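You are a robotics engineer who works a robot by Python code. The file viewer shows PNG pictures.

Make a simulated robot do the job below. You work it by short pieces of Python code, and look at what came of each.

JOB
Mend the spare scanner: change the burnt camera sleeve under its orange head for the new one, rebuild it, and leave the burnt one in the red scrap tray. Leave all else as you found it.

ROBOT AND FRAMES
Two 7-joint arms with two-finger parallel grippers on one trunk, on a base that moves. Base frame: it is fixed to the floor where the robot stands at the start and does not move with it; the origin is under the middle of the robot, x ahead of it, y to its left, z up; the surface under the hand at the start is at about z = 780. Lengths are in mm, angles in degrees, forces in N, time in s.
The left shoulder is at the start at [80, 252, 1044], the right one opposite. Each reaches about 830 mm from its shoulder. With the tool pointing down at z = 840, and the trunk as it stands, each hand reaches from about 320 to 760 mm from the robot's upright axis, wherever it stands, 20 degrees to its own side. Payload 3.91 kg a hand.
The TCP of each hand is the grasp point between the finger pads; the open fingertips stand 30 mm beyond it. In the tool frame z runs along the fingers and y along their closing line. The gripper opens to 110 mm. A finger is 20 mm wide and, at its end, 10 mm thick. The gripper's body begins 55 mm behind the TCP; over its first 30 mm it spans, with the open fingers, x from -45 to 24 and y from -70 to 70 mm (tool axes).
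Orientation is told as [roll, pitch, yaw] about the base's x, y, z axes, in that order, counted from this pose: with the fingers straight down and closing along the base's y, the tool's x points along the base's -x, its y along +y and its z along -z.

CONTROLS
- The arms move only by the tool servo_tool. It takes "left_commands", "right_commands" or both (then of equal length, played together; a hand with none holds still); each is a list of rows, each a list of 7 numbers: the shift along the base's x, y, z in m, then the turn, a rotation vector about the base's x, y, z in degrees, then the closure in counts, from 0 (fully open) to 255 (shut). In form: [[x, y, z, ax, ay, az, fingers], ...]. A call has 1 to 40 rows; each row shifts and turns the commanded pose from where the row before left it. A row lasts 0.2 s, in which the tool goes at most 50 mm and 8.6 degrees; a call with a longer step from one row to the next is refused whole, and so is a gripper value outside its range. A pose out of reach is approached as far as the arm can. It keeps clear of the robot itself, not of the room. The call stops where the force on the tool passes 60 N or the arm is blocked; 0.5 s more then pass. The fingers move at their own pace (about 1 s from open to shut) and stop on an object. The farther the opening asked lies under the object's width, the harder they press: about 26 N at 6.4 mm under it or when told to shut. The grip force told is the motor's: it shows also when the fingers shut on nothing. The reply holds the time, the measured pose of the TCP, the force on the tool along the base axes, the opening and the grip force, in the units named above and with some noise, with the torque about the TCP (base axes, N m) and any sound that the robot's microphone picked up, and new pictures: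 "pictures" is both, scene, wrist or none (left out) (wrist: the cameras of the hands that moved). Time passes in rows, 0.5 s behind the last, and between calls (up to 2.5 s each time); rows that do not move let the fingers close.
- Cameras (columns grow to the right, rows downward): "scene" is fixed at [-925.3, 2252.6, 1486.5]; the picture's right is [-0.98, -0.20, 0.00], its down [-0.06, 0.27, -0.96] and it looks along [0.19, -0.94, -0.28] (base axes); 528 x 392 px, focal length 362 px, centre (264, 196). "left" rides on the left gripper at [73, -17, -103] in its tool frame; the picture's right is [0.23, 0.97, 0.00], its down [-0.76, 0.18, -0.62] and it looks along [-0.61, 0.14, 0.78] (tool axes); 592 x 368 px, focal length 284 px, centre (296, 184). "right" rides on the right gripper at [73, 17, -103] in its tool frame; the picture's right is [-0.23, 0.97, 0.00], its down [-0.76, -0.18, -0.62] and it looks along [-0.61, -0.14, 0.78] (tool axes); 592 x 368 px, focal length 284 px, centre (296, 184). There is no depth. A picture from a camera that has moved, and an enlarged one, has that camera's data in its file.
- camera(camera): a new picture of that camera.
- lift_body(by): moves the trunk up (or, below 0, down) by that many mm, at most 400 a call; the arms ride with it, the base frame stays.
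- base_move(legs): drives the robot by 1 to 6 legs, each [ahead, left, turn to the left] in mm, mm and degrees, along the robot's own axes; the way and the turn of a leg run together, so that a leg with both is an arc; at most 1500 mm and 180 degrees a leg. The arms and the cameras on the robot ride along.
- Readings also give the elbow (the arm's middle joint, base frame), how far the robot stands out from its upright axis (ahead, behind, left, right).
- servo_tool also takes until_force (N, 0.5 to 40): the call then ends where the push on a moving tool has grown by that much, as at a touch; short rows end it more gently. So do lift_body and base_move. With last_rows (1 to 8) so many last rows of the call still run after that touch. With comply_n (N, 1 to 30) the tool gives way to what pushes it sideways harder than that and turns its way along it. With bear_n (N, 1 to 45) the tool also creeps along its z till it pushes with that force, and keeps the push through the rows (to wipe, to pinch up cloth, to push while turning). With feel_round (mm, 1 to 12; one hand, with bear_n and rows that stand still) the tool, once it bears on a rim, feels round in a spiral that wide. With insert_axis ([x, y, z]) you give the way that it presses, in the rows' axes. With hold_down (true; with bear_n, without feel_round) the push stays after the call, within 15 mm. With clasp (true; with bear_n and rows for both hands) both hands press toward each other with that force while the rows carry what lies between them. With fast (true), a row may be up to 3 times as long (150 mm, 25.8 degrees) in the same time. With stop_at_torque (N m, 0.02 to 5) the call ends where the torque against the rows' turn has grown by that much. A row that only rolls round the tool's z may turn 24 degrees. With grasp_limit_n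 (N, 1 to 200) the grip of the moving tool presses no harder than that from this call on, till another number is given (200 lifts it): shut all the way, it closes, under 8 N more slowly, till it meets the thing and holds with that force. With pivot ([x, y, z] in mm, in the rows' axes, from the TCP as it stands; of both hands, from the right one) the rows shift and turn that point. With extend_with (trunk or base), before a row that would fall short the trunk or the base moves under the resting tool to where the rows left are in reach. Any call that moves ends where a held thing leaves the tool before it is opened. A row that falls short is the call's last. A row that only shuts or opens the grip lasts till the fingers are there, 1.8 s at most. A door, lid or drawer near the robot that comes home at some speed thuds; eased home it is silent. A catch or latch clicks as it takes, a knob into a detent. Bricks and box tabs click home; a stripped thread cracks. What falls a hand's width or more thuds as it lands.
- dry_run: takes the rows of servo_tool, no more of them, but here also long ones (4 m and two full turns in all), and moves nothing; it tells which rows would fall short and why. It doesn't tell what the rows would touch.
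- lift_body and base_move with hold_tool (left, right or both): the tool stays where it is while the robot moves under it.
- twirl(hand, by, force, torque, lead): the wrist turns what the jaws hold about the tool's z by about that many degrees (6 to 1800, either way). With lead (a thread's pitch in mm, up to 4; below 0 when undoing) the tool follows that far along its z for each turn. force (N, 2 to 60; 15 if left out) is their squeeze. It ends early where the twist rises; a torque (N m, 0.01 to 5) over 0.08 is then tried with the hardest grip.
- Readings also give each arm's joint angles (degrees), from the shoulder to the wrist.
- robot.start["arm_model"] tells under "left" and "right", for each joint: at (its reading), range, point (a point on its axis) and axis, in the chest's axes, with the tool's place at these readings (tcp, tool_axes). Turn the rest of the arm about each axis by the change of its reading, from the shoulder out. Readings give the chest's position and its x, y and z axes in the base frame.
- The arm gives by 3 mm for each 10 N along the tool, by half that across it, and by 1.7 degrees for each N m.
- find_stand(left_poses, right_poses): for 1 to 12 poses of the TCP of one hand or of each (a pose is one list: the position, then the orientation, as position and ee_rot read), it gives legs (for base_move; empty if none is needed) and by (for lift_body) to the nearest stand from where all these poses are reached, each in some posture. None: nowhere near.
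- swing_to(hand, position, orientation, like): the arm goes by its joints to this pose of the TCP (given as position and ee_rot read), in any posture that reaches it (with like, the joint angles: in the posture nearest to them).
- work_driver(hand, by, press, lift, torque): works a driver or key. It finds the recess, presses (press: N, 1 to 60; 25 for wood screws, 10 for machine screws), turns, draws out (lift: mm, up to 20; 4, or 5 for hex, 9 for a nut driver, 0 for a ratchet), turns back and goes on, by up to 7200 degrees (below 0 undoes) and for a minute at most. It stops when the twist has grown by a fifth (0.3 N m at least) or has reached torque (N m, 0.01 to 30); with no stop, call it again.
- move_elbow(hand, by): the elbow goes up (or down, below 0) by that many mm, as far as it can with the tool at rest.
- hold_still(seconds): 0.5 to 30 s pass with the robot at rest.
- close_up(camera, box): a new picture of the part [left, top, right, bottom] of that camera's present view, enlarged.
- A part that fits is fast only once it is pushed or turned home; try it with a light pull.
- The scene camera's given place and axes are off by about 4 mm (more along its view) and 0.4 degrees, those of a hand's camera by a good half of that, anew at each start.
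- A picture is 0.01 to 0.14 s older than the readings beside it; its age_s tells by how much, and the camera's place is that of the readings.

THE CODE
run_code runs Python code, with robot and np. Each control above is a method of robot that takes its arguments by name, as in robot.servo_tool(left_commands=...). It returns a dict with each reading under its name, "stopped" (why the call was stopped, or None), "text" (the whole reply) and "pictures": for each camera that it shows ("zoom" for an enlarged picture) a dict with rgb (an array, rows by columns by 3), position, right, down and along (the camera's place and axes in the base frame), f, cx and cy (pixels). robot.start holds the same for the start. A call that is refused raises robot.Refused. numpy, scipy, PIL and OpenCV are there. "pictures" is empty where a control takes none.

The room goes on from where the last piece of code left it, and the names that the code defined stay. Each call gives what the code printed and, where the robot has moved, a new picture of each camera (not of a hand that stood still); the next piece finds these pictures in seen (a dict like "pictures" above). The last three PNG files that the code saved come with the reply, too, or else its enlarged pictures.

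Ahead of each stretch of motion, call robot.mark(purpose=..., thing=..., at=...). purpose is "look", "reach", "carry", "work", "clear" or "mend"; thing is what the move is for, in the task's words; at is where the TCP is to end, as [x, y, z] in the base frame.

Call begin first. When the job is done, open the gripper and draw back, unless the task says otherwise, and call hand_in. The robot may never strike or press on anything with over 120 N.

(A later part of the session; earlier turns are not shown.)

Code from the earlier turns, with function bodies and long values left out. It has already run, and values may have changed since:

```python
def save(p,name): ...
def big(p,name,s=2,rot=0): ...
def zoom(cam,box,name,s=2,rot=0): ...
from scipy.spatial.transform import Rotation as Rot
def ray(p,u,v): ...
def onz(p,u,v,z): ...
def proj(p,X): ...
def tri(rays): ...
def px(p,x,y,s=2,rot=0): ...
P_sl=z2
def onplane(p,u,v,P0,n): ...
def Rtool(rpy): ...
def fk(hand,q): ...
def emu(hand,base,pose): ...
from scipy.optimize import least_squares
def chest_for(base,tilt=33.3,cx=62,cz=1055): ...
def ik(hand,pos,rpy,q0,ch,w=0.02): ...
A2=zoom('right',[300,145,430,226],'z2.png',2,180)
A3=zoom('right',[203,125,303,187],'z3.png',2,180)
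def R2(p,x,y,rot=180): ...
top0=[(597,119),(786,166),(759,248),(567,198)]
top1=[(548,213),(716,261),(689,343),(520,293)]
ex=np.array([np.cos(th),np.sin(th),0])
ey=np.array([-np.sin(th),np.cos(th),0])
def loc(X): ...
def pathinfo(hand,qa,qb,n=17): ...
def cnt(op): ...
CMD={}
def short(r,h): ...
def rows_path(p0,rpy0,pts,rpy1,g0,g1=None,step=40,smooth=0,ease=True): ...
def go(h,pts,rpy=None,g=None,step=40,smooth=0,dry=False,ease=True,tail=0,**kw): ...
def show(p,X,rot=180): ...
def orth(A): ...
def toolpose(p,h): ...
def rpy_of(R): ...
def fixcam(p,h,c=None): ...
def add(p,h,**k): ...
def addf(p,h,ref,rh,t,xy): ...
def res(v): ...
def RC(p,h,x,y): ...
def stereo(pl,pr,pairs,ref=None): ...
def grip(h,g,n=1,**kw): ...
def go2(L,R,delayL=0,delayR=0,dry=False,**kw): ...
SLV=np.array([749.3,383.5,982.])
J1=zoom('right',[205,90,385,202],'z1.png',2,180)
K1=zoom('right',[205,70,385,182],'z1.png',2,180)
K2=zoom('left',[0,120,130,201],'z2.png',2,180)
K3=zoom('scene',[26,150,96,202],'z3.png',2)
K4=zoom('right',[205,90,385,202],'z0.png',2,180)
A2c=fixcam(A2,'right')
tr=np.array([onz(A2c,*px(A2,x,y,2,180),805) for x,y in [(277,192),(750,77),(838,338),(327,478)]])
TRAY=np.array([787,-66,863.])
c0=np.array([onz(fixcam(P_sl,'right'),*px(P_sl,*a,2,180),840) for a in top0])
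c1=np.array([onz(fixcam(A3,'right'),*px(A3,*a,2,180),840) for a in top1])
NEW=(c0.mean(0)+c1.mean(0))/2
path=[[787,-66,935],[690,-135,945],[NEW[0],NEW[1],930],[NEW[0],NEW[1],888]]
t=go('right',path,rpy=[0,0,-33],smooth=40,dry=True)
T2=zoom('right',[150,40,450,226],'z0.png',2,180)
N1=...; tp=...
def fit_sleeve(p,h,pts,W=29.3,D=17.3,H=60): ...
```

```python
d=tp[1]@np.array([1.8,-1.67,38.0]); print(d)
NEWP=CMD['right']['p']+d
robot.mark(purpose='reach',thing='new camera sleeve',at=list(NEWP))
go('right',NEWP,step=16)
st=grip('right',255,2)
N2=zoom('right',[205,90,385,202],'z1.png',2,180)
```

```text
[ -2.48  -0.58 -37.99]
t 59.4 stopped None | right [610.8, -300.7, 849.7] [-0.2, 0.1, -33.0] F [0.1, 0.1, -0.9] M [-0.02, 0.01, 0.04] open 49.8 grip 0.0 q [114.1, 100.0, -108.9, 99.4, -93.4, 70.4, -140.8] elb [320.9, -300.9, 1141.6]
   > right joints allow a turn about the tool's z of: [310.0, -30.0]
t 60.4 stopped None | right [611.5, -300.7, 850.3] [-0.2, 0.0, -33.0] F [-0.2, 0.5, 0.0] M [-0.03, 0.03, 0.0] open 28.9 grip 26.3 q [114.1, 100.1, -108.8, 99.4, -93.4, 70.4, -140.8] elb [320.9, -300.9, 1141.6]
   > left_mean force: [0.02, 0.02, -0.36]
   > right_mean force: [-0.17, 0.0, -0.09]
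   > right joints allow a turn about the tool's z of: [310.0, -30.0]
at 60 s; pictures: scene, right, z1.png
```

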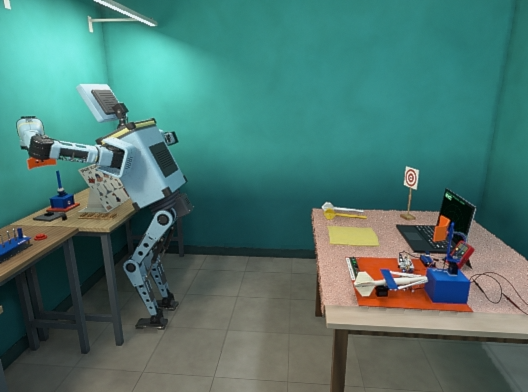

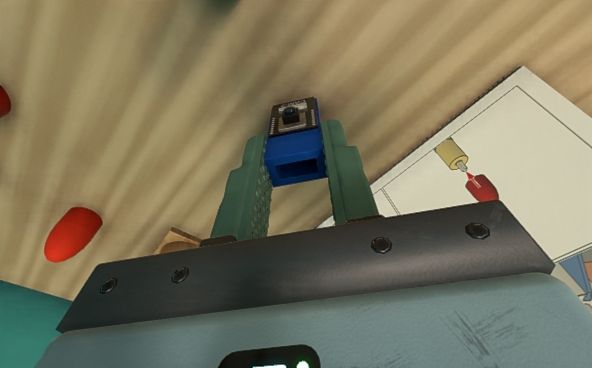

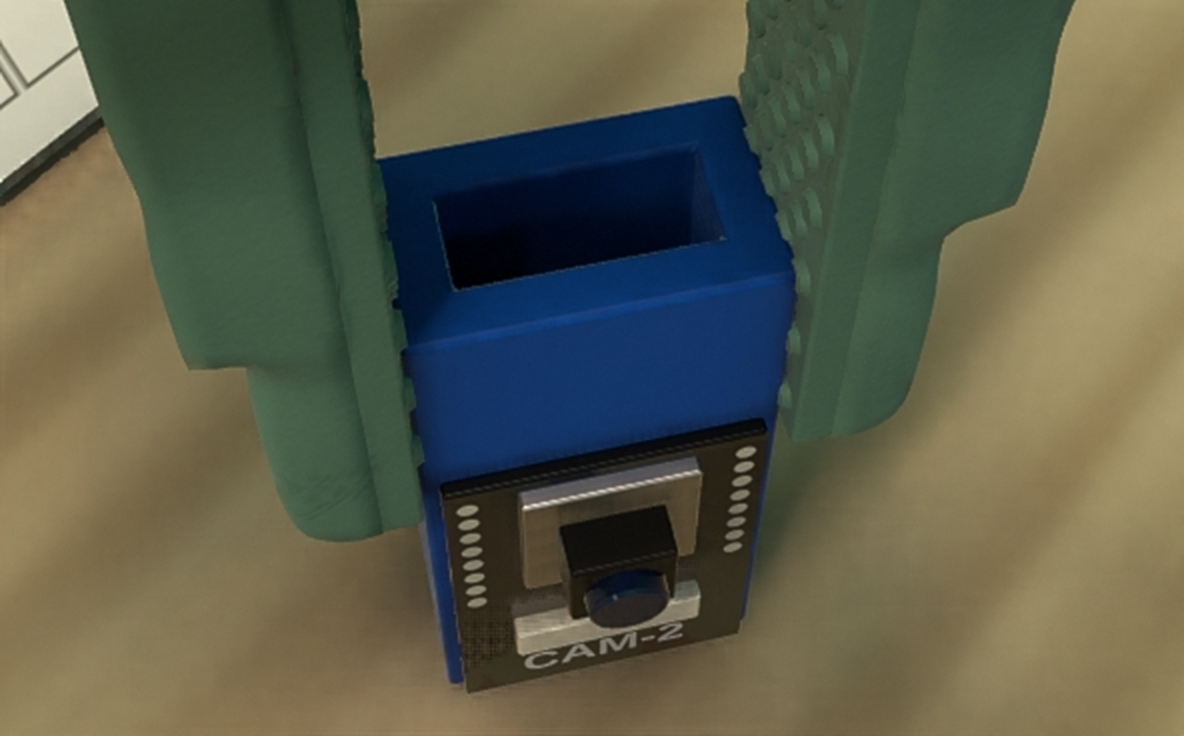

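```python
fs=fit_sleeve(N2,'right',dict(FL=(409,352),FR=(799,273),BR=(735,95),bFL=(450,684),pFL=(469,693),pFR=(739,632))); print(fs)
dz=fs[0][2]-5.44
ABOVE=SLV+[0,0,118+dz]
path=[NEWP+[0,0,130],[715,-110,1130],[745,300,1135],ABOVE+[0,0,30],ABOVE]
t=go('right',path,rpy=[0,0,6.4],smooth=60,dry=True); print(t)
robot.mark(purpose='carry',thing='new camera sleeve',at=list(SLV+[0,0,dz]))
if 'every row' in t:
    st=go('right',path,rpy=[0,0,6.4],smooth=60,step=36,tail=3)
    L1=zoom('right',[205,70,385,182],'z1.png',2,180)
    L2=zoom('left',[0,120,130,201],'z2.png',2,180)
    L3=zoom('scene',[26,150,96,202],'z3.png',2)
    tp=toolpose(L1,'right'); print(tp[0],rpy_of(tp[1]))
```

```text
(array([-0.22,  0.18,  7.04, -0.06]), array([ 2.8, -1.3, -0.6, -0.5,  0.4,  0.2, -2.2,  1.9, -0.2, -0.2, -1.2,  0.5]))
every row is in reach
t 66.5 stopped None | right [750.9, 387.5, 1102.9] [0.0, -0.1, 6.4] F [0.7, 1.0, -0.1] M [0.0, 0.03, 0.02] open 28.9 grip 26.4 q [129.7, -1.7, -86.3, 62.9, -78.6, 99.3, -114.1] elb [628.3, 109.1, 1235.8]
   > left_mean force: [-0.12, 0.03, -0.41]
   > right_mean force: [0.13, -0.21, -0.46]
   > right joints allow a turn about the tool's z of: [300.0, -50.0]
[ 750.23  385.54 1102.64] [-0.06 -0.09  6.43]
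at 67 s; pictures: scene, right, z1.png, z2.png, z3.png
```

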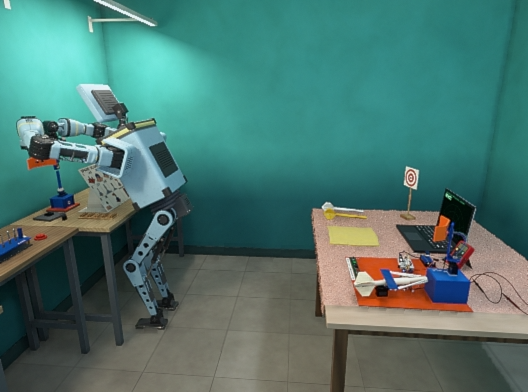

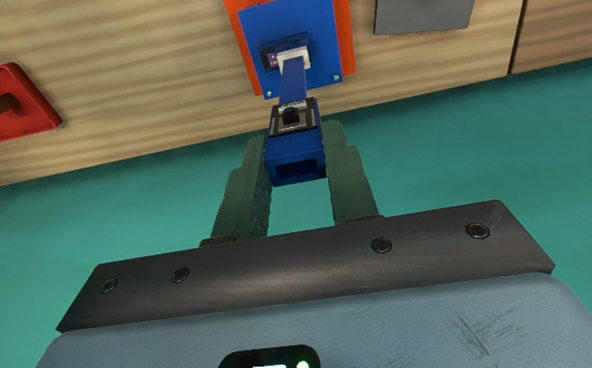

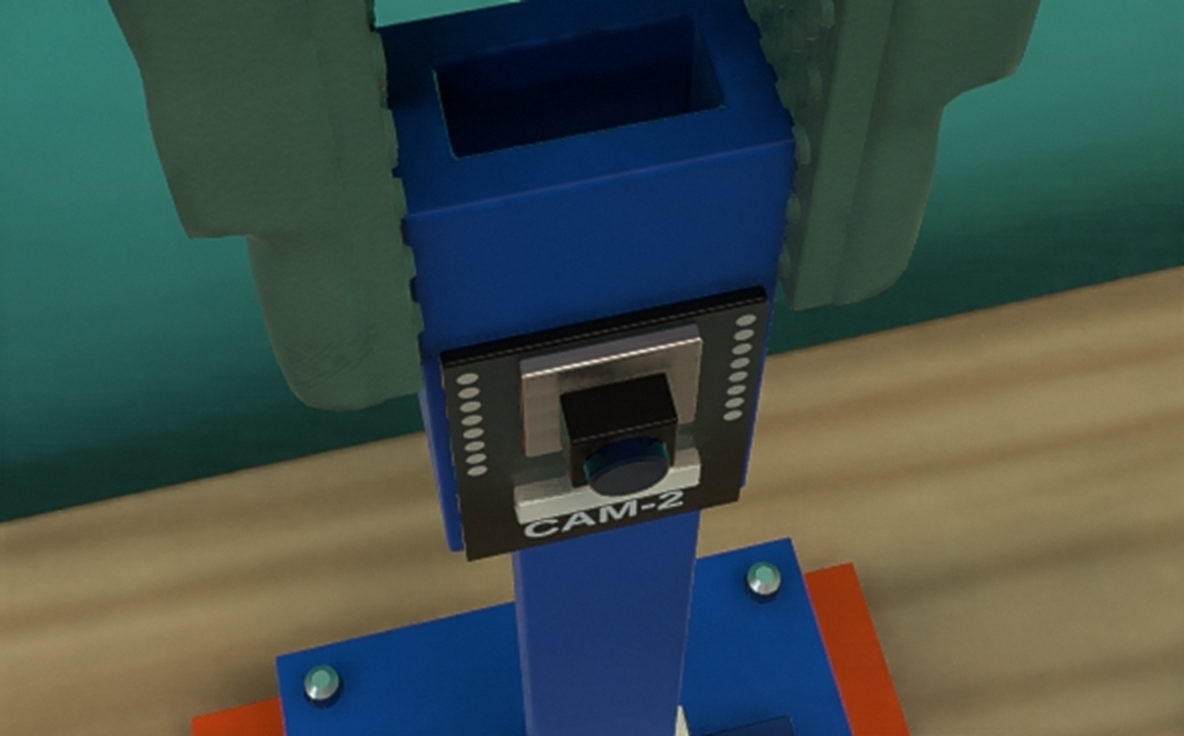

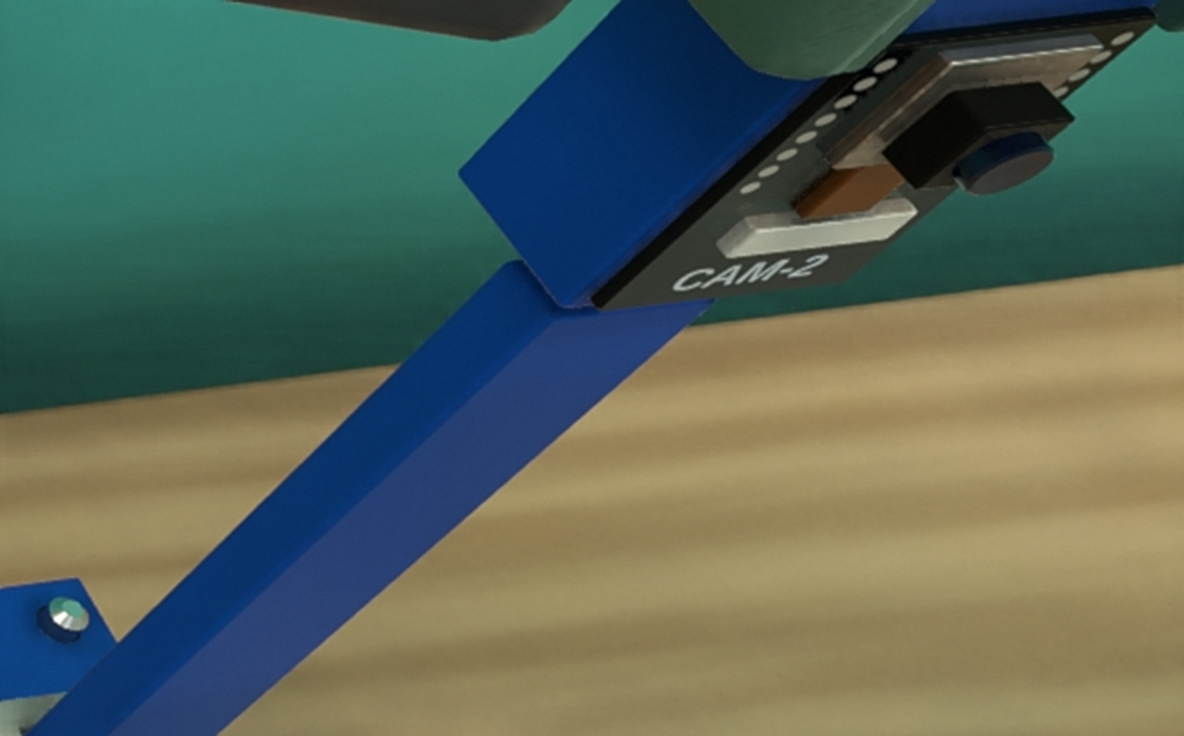

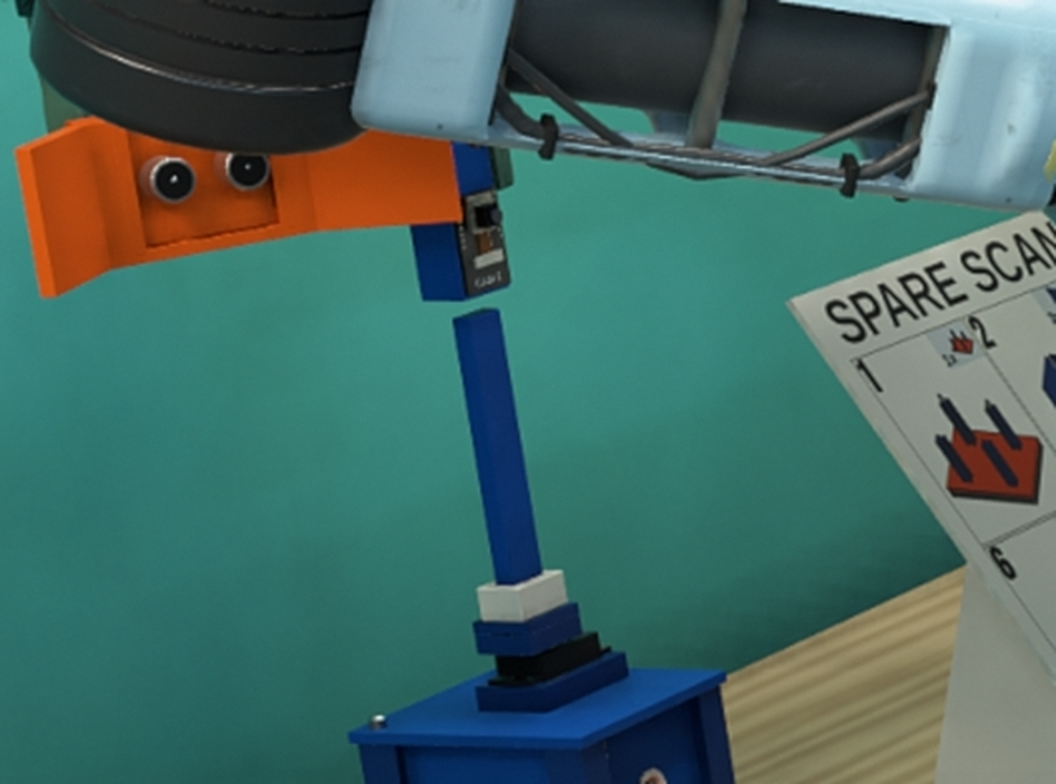

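```python
def bearing_res(p,h,xy,P):
    o,d=RC(p,h,*xy); n=np.array([-d[1],d[0]]); n/=np.linalg.norm(n); return (P[:2]-o[:2])@n, n
MC=np.array([750,385.,0])
def L2G(a,b): return MC+ex*a+ey*b
def offset(views):
    A=[];b=[]
    for p,h,mast,part,w in views:
        rm=[bearing_res(p,h,xy,L2G(*m)) for m,xy in mast]; rp=[bearing_res(p,h,xy,L2G(*m)) for m,xy in part]
        print(h,np.round([r[0] for r in rm],2),np.round([r[0] for r in rp],2))
        A.append(w*np.mean([r[1] for r in rm],0)); b.append(w*(np.mean([r[0] for r in rm])-np.mean([r[0] for r in rp])))
    x=np.linalg.lstsq(np.array(A),np.array(b),rcond=None)[0]; print('part - mast',x,'res',np.array(A)@x-b); return x
mBL,mFR,mFL=(3.8,9.8),(-3.8,-9.8),(-3.8,9.8)
sBL,sFL,sFR,pFL,pFR=(8.5,14.5),(-8.5,14.5),(-8.5,-14.5),(-10.25,13.5),(-10.25,-13.5)
xb=offset([(K2,'left',[(mBL,(402,362)),(mFR,(690,323))],[(sBL,(457,186)),(pFL,(599,322)),(pFR,(846,289))],1),
        (K1,'right',[(mBL,(504,545)),(mFR,(691,502))],[(pFL,(469,549)),(pFR,(741,488))],1),
        (K3,'scene',[(mBL,(453,319)),(mFR,(499,311))],[(sBL,(425,304)),(pFR,(513,292))],0.4)])
xn=offset([(L2,'left',[(mBL,(402,363)),(mFR,(690,324))],[(sBL,(459,173)),(pFL,(601,311)),(pFR,(851,279))],1),
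        (L1,'right',[(mBL,(513,553)),(mFR,(699,512))],[(pFL,(469,561)),(pFR,(739,499))],1),
        (L3,'scene',[(mBL,(453,319)),(mFR,(499,311))],[(sBL,(423,299)),(pFR,(511,287))],0.4)])
```

```text
left [0.54 0.33] [-1.13 -0.51 -0.52]
right [ 0.22 -0.36] [-1.05 -1.53]
scene [ 0.93 -0.03] [-1.39 -1.43]
part - mast [0.7  1.16] res [ 0.08  0.02 -0.22]
left [0.6  0.39] [-1.83 -1.1  -0.91]
right [1.53 1.02] [-0.68 -1.06]
scene [ 0.93 -0.03] [-1.8  -1.86]
part - mast [0.8  2.08] res [ 0.04  0.01 -0.12]
at 67 s; pictures: none, as the robot has not moved
```

```python
st=go('right',CMD['right']['p']+[-0.8,-2.0,-6],step=3,tail=2)
L1=zoom('right',[205,70,385,182],'z1.png',2,180)
L2=zoom('left',[0,120,130,201],'z2.png',2,180)
L3=zoom('scene',[26,150,96,202],'z3.png',2)
```

```text
t 68.0 stopped None | right [748.5, 382.0, 1095.6] [0.0, -0.1, 6.4] F [0.1, 0.5, 0.3] M [0.0, -0.01, 0.0] open 28.9 grip 26.0 q [128.9, -0.4, -86.6, 65.4, -78.9, 98.6, -113.1] elb [632.4, 101.6, 1233.5]
   > left_mean force: [-0.26, 0.1, -0.59]
   > right_mean force: [0.05, 0.11, -0.18]
   > right joints allow a turn about the tool's z of: [300.0, -60.0]
at 68 s; pictures: scene, right, z1.png, z2.png, z3.png
```

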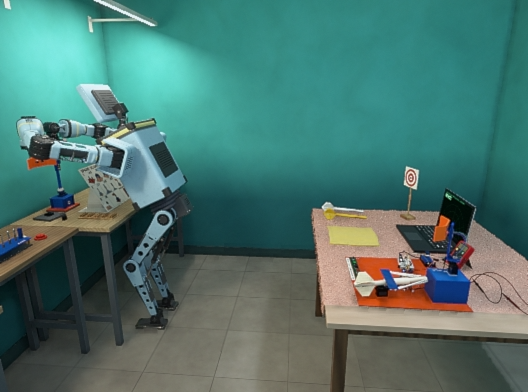

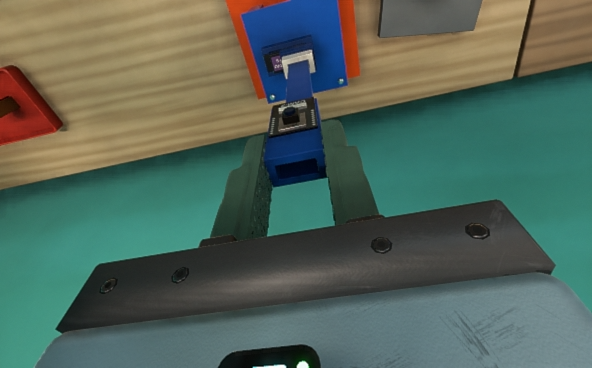

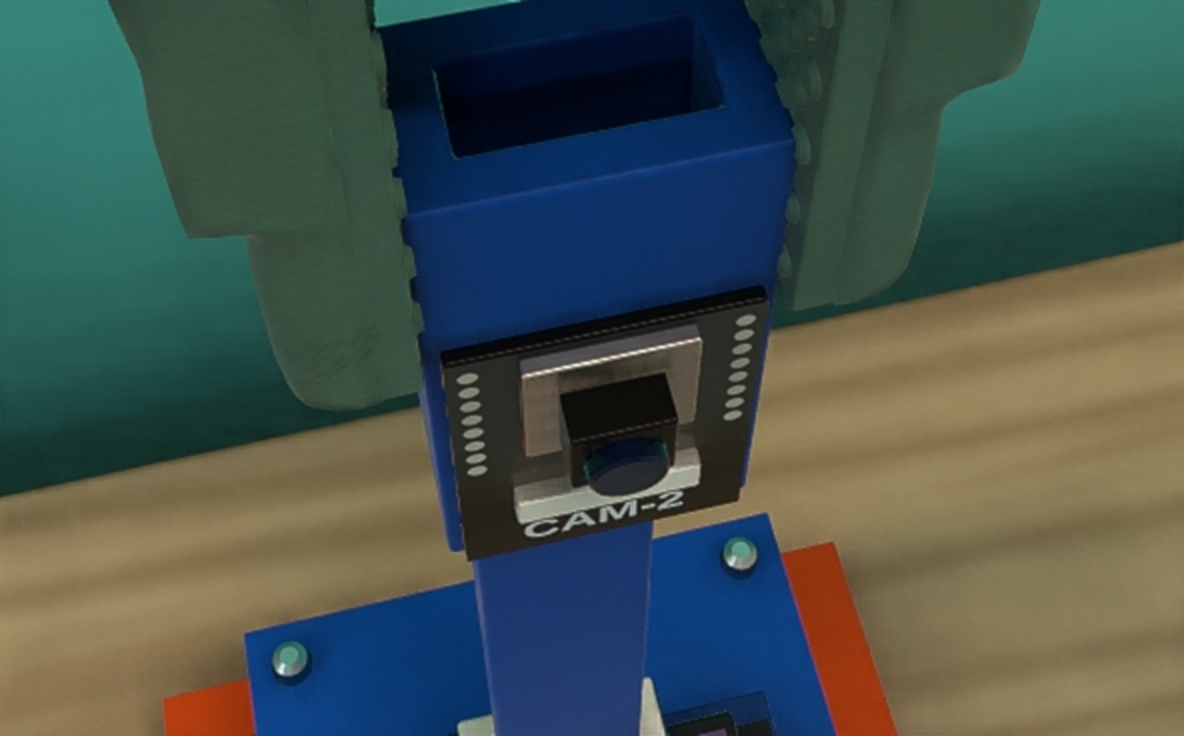

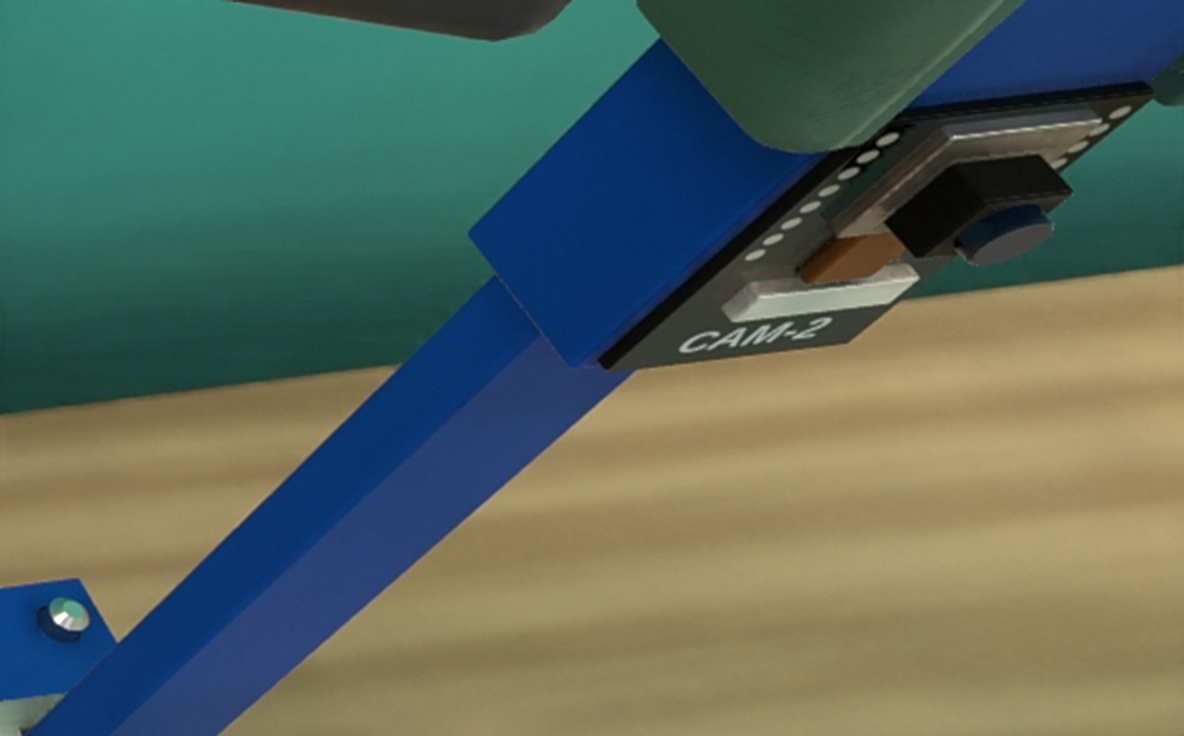

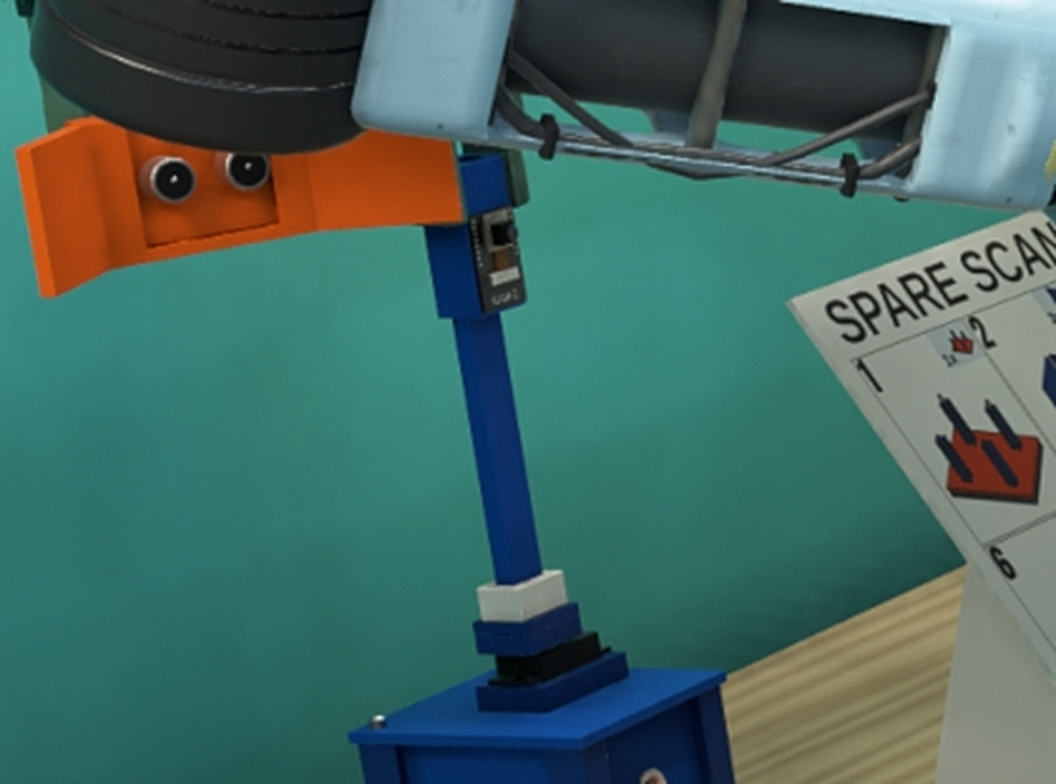

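```python
xn=offset([(L2,'left',[(mBL,(402,363)),(mFR,(636,371))],[(sBL,(468,233)),(pFL,(608,371)),(pFR,(852,342))],1),
        (L1,'right',[(mBL,(475,562)),(mFR,(654,522))],[(pFL,(469,561)),(pFR,(739,499))],1),
        (L3,'scene',[(mBL,(453,320)),(mFR,(500,316))],[(sBL,(438,317)),(pFR,(526,305))],0.4)])
print(toolpose(L1,'right')[0],CMD['right'])
L1b=zoom('right',[205,70,385,182],'z1.png',2,180)
```

```text
left [0.59 0.42] [2.61 3.16 3.34]
right [0.54 0.34] [2.8  3.09]
scene [0.88 0.04] [2.38 2.44]
part - mast [-1.33 -2.41] res [ 0.09  0.02 -0.26]
[ 748.01  381.84 1093.83] {'p': array([ 748.5,  381.5, 1095.6]), 'rpy': array([0. , 0. , 6.4]), 'g': 255}
at 68 s; pictures: z1.png
```

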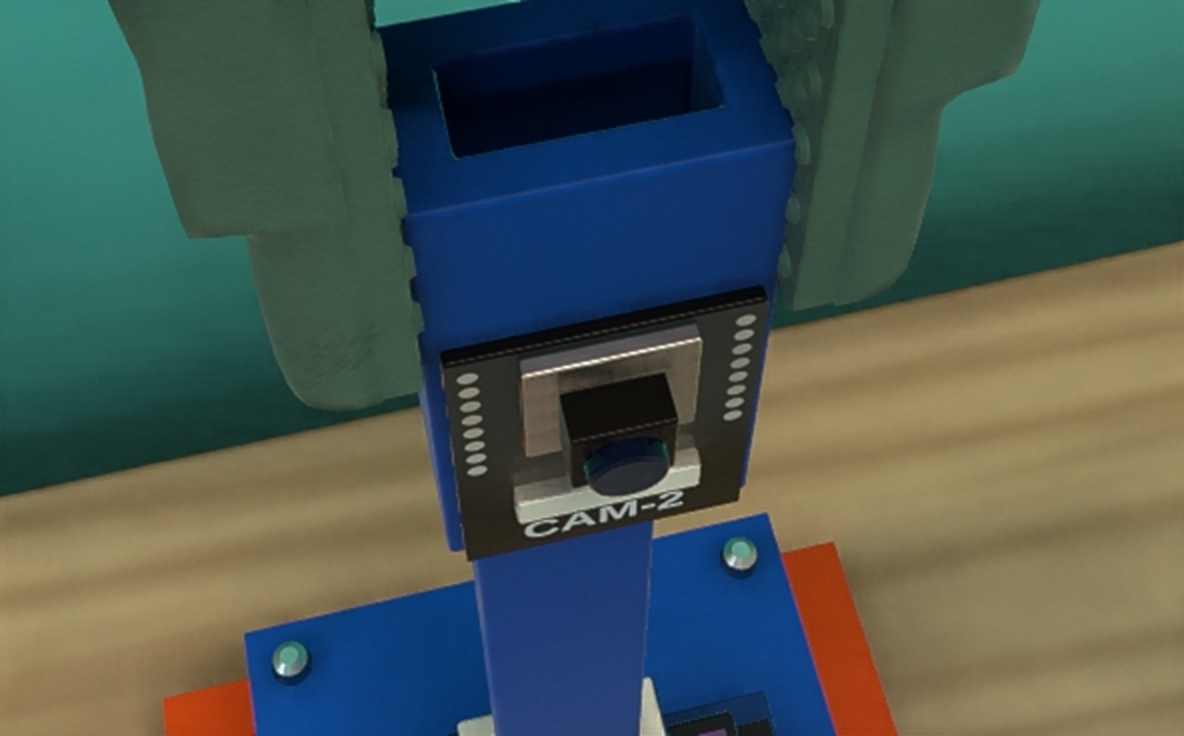

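```python
st=go('right',CMD['right']['p']+[0.8,1.4,0],step=0.6,ease=False)
L1=zoom('right',[205,70,385,182],'z1.png',2,180)
L2=zoom('left',[0,120,130,201],'z2.png',2,180)
L3=zoom('scene',[26,150,96,202],'z3.png',2)
print(toolpose(L1,'right')[0])
```

```text
t 68.9 stopped None | right [748.9, 384.3, 1095.7] [0.0, 0.0, 6.5] F [0.0, 0.8, -0.7] M [-0.02, -0.04, -0.01] open 28.9 grip 26.3 q [129.0, -1.0, -86.5, 64.5, -78.9, 98.7, -113.4] elb [633.2, 105.0, 1233.4]
   > right joints allow a turn about the tool's z of: [300.0, -50.0]
[ 748.37  385.12 1094.64]
at 69 s; pictures: scene, z1.png, z2.png, z3.png
```

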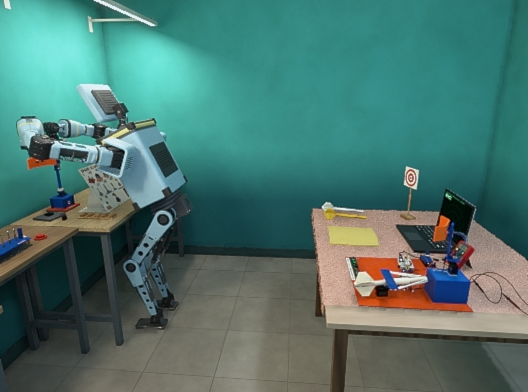

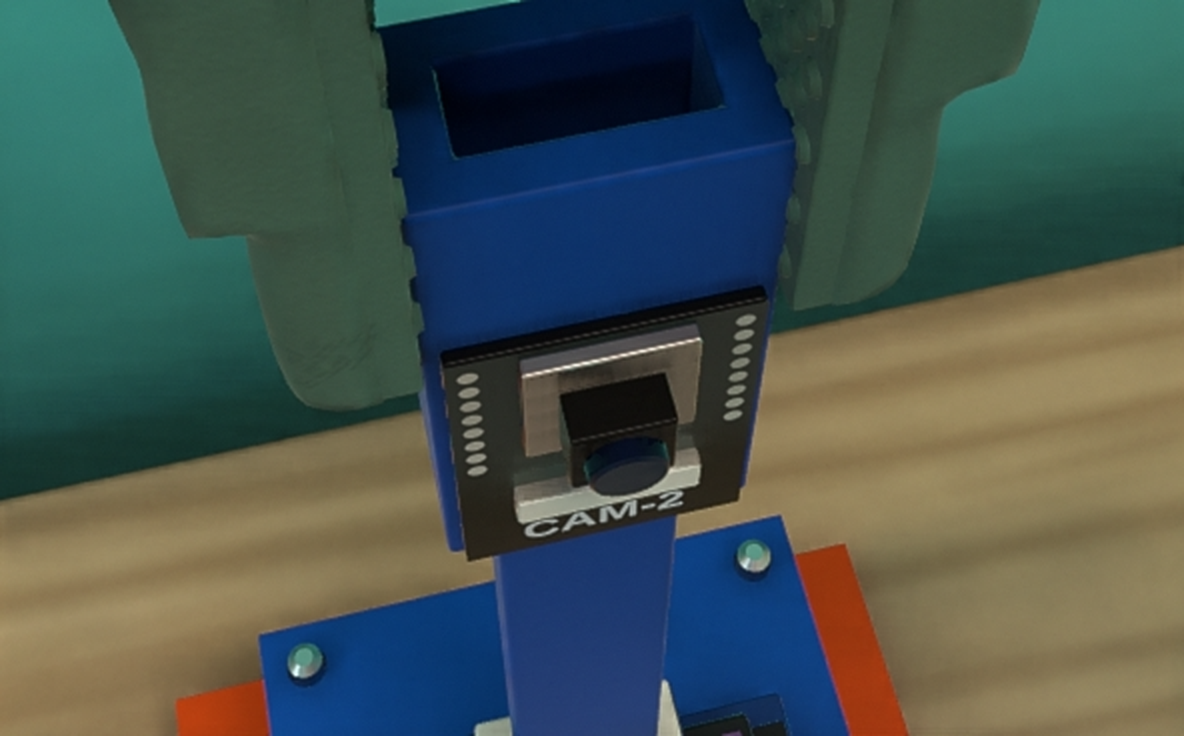

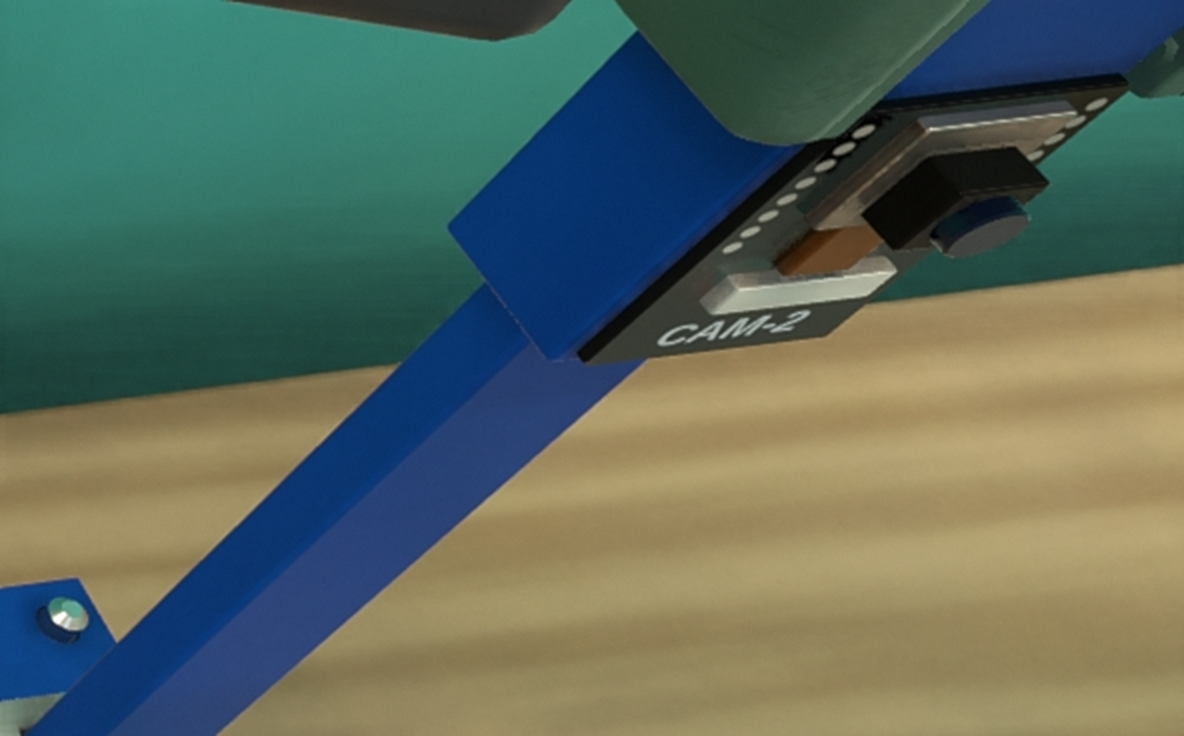

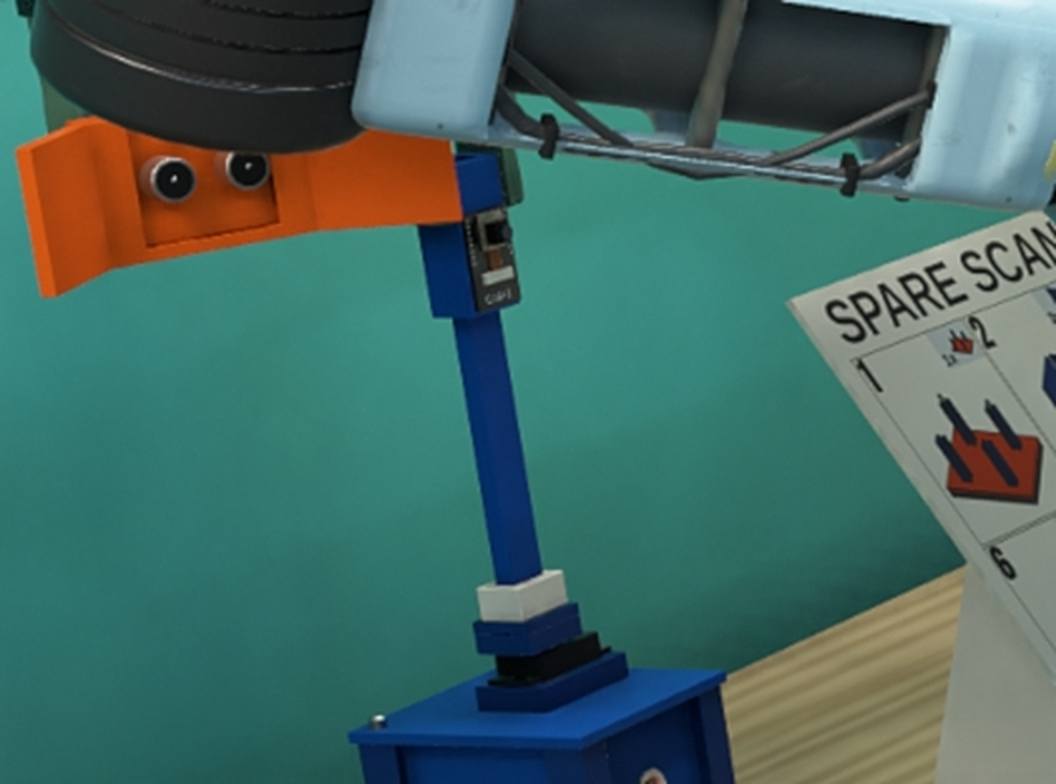

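```python
xn=offset([(L2,'left',[(mBL,(402,363)),(mFR,(648,360))],[(sBL,(447,226)),(pFL,(586,364)),(pFR,(830,335))],1),
        (L1,'right',[(mBL,(494,557)),(mFR,(676,517))],[(pFL,(469,561)),(pFR,(739,499))],1),
        (L3,'scene',[(mBL,(453,320)),(mFR,(500,314))],[(sBL,(433,317)),(pFR,(521,304))],0.4)])
```

```text
left [0.65 0.43] [0.84 1.5  1.74]
right [-0.39 -0.53] [-0.44 -0.1 ]
scene [0.88 0.15] [0.65 0.73]
part - mast [-0.84 -0.1 ] res [ 0.07  0.02 -0.21]
at 69 s; pictures: none, as the robot has not moved
```

```python
robot.mark(purpose='carry',thing='new camera sleeve',at=list(SLV+[0,0,dz]))
rows=[[0.0006,0.0002,-0.0004,0,0,0,255]]+[[0,0,-0.001,0,0,0,255]]*4+[[0,0,-0.002,0,0,0,255]]*5
st=robot.servo_tool(right_commands=rows,until_force=3); short(st,'right')
CMD['right']['p']=CMD['right']['p']+np.sum(np.array(rows)[:,:3],0)*1000
L1=zoom('right',[205,70,385,182],'z1.png',2,180)
L2=zoom('left',[0,120,130,201],'z2.png',2,180)
L3=zoom('scene',[26,150,96,202],'z3.png',2)
```

```text
t 71.3 stopped None | right [750.9, 384.4, 1082.0] [0.0, 0.0, 6.4] F [-0.3, -0.2, 0.5] M [0.01, 0.02, 0.02] open 28.9 grip 25.8 q [127.8, -0.6, -87.2, 65.5, -79.7, 97.6, -113.2] elb [632.3, 102.5, 1227.9]
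   > right joints allow a turn about the tool's z of: [300.0, -60.0]
at 71 s; pictures: scene, right, z1.png, z2.png, z3.png
```

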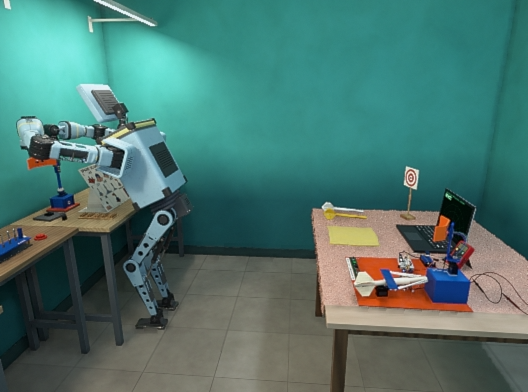

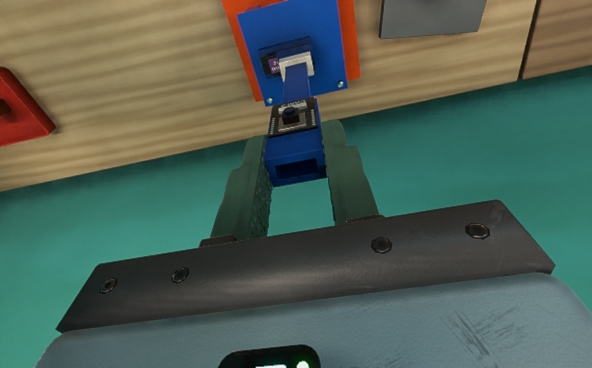

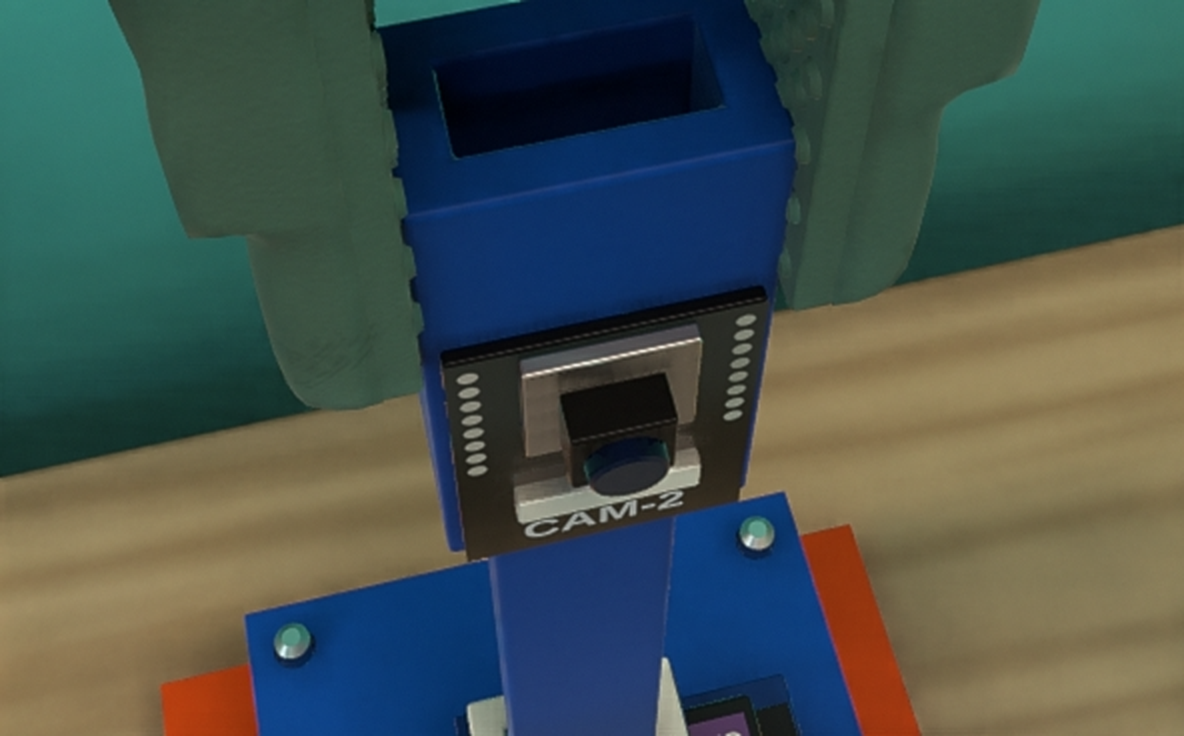

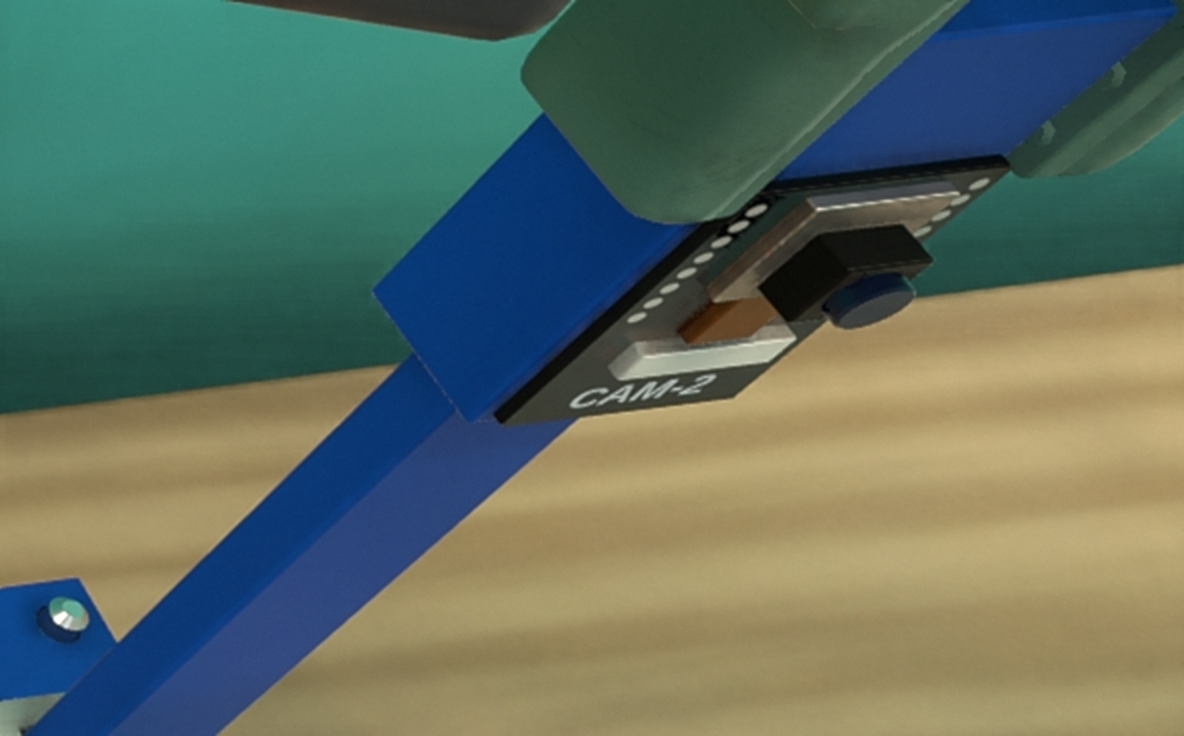

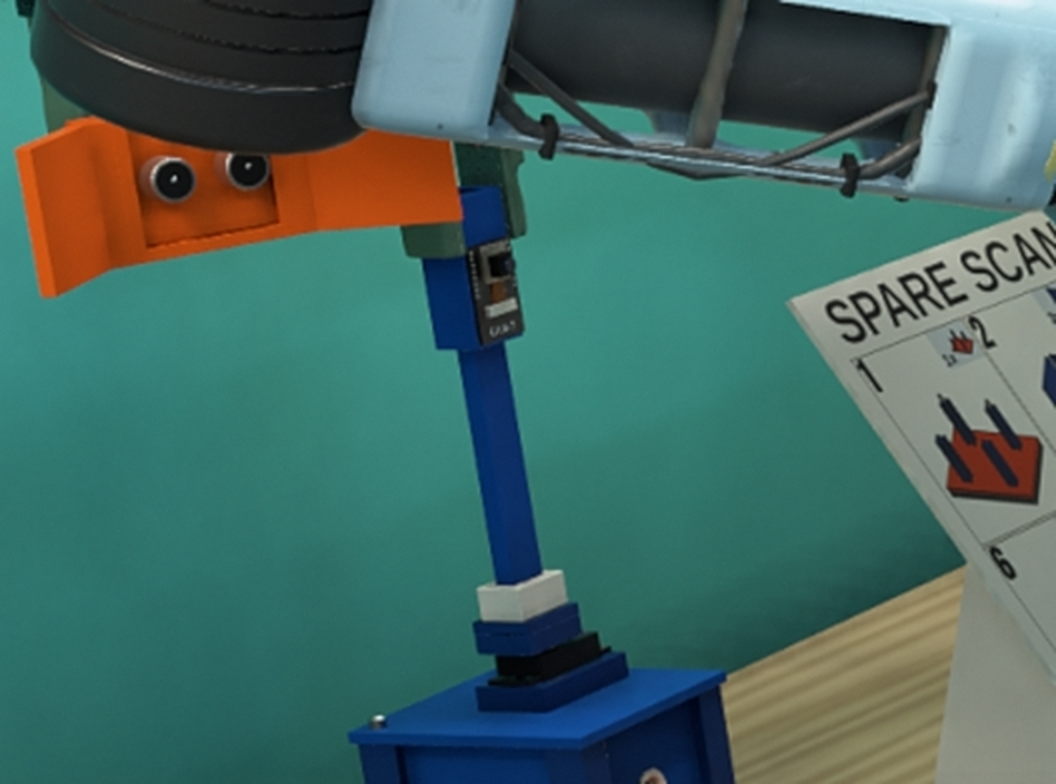

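```python
print(CMD['right']['p'])
rows=[[-0.00003,0,-0.005,0,0,0,255]]*18+[[0,0,-0.0015,0,0,0,255]]*9
st=robot.servo_tool(right_commands=rows,until_force=6); short(st,'right')
L1=zoom('right',[205,90,385,202],'z1.png',2,180)
L2=zoom('left',[0,90,160,189],'z2.png',2,180)
L3=zoom('scene',[26,150,96,202],'z3.png',2)
```

```text
[ 749.9  383.1 1081.2]
t 77.4 stopped stopped in row 27 (right hand): the force on the tool changed by as much as was asked; the commanded pose now lies on the row's line, as far along as the tool got | right [749.9, 385.8, 983.0] [0.0, -0.1, 6.4] F [-0.2, 0.0, 0.5] M [0.0, -0.01, -0.02] open 28.9 grip 26.1 q [120.0, 0.7, -93.5, 70.0, -84.4, 88.4, -111.1] elb [640.7, 93.3, 1175.2]
   > right joints allow a turn about the tool's z of: [290.0, -60.0]
   > stopped in row 27 (right hand): the force on the tool changed by as much as was asked; the commanded pose now lies on the row's line, as far along as the tool got
at 77 s; pictures: scene, right, z1.png, z2.png, z3.png
```

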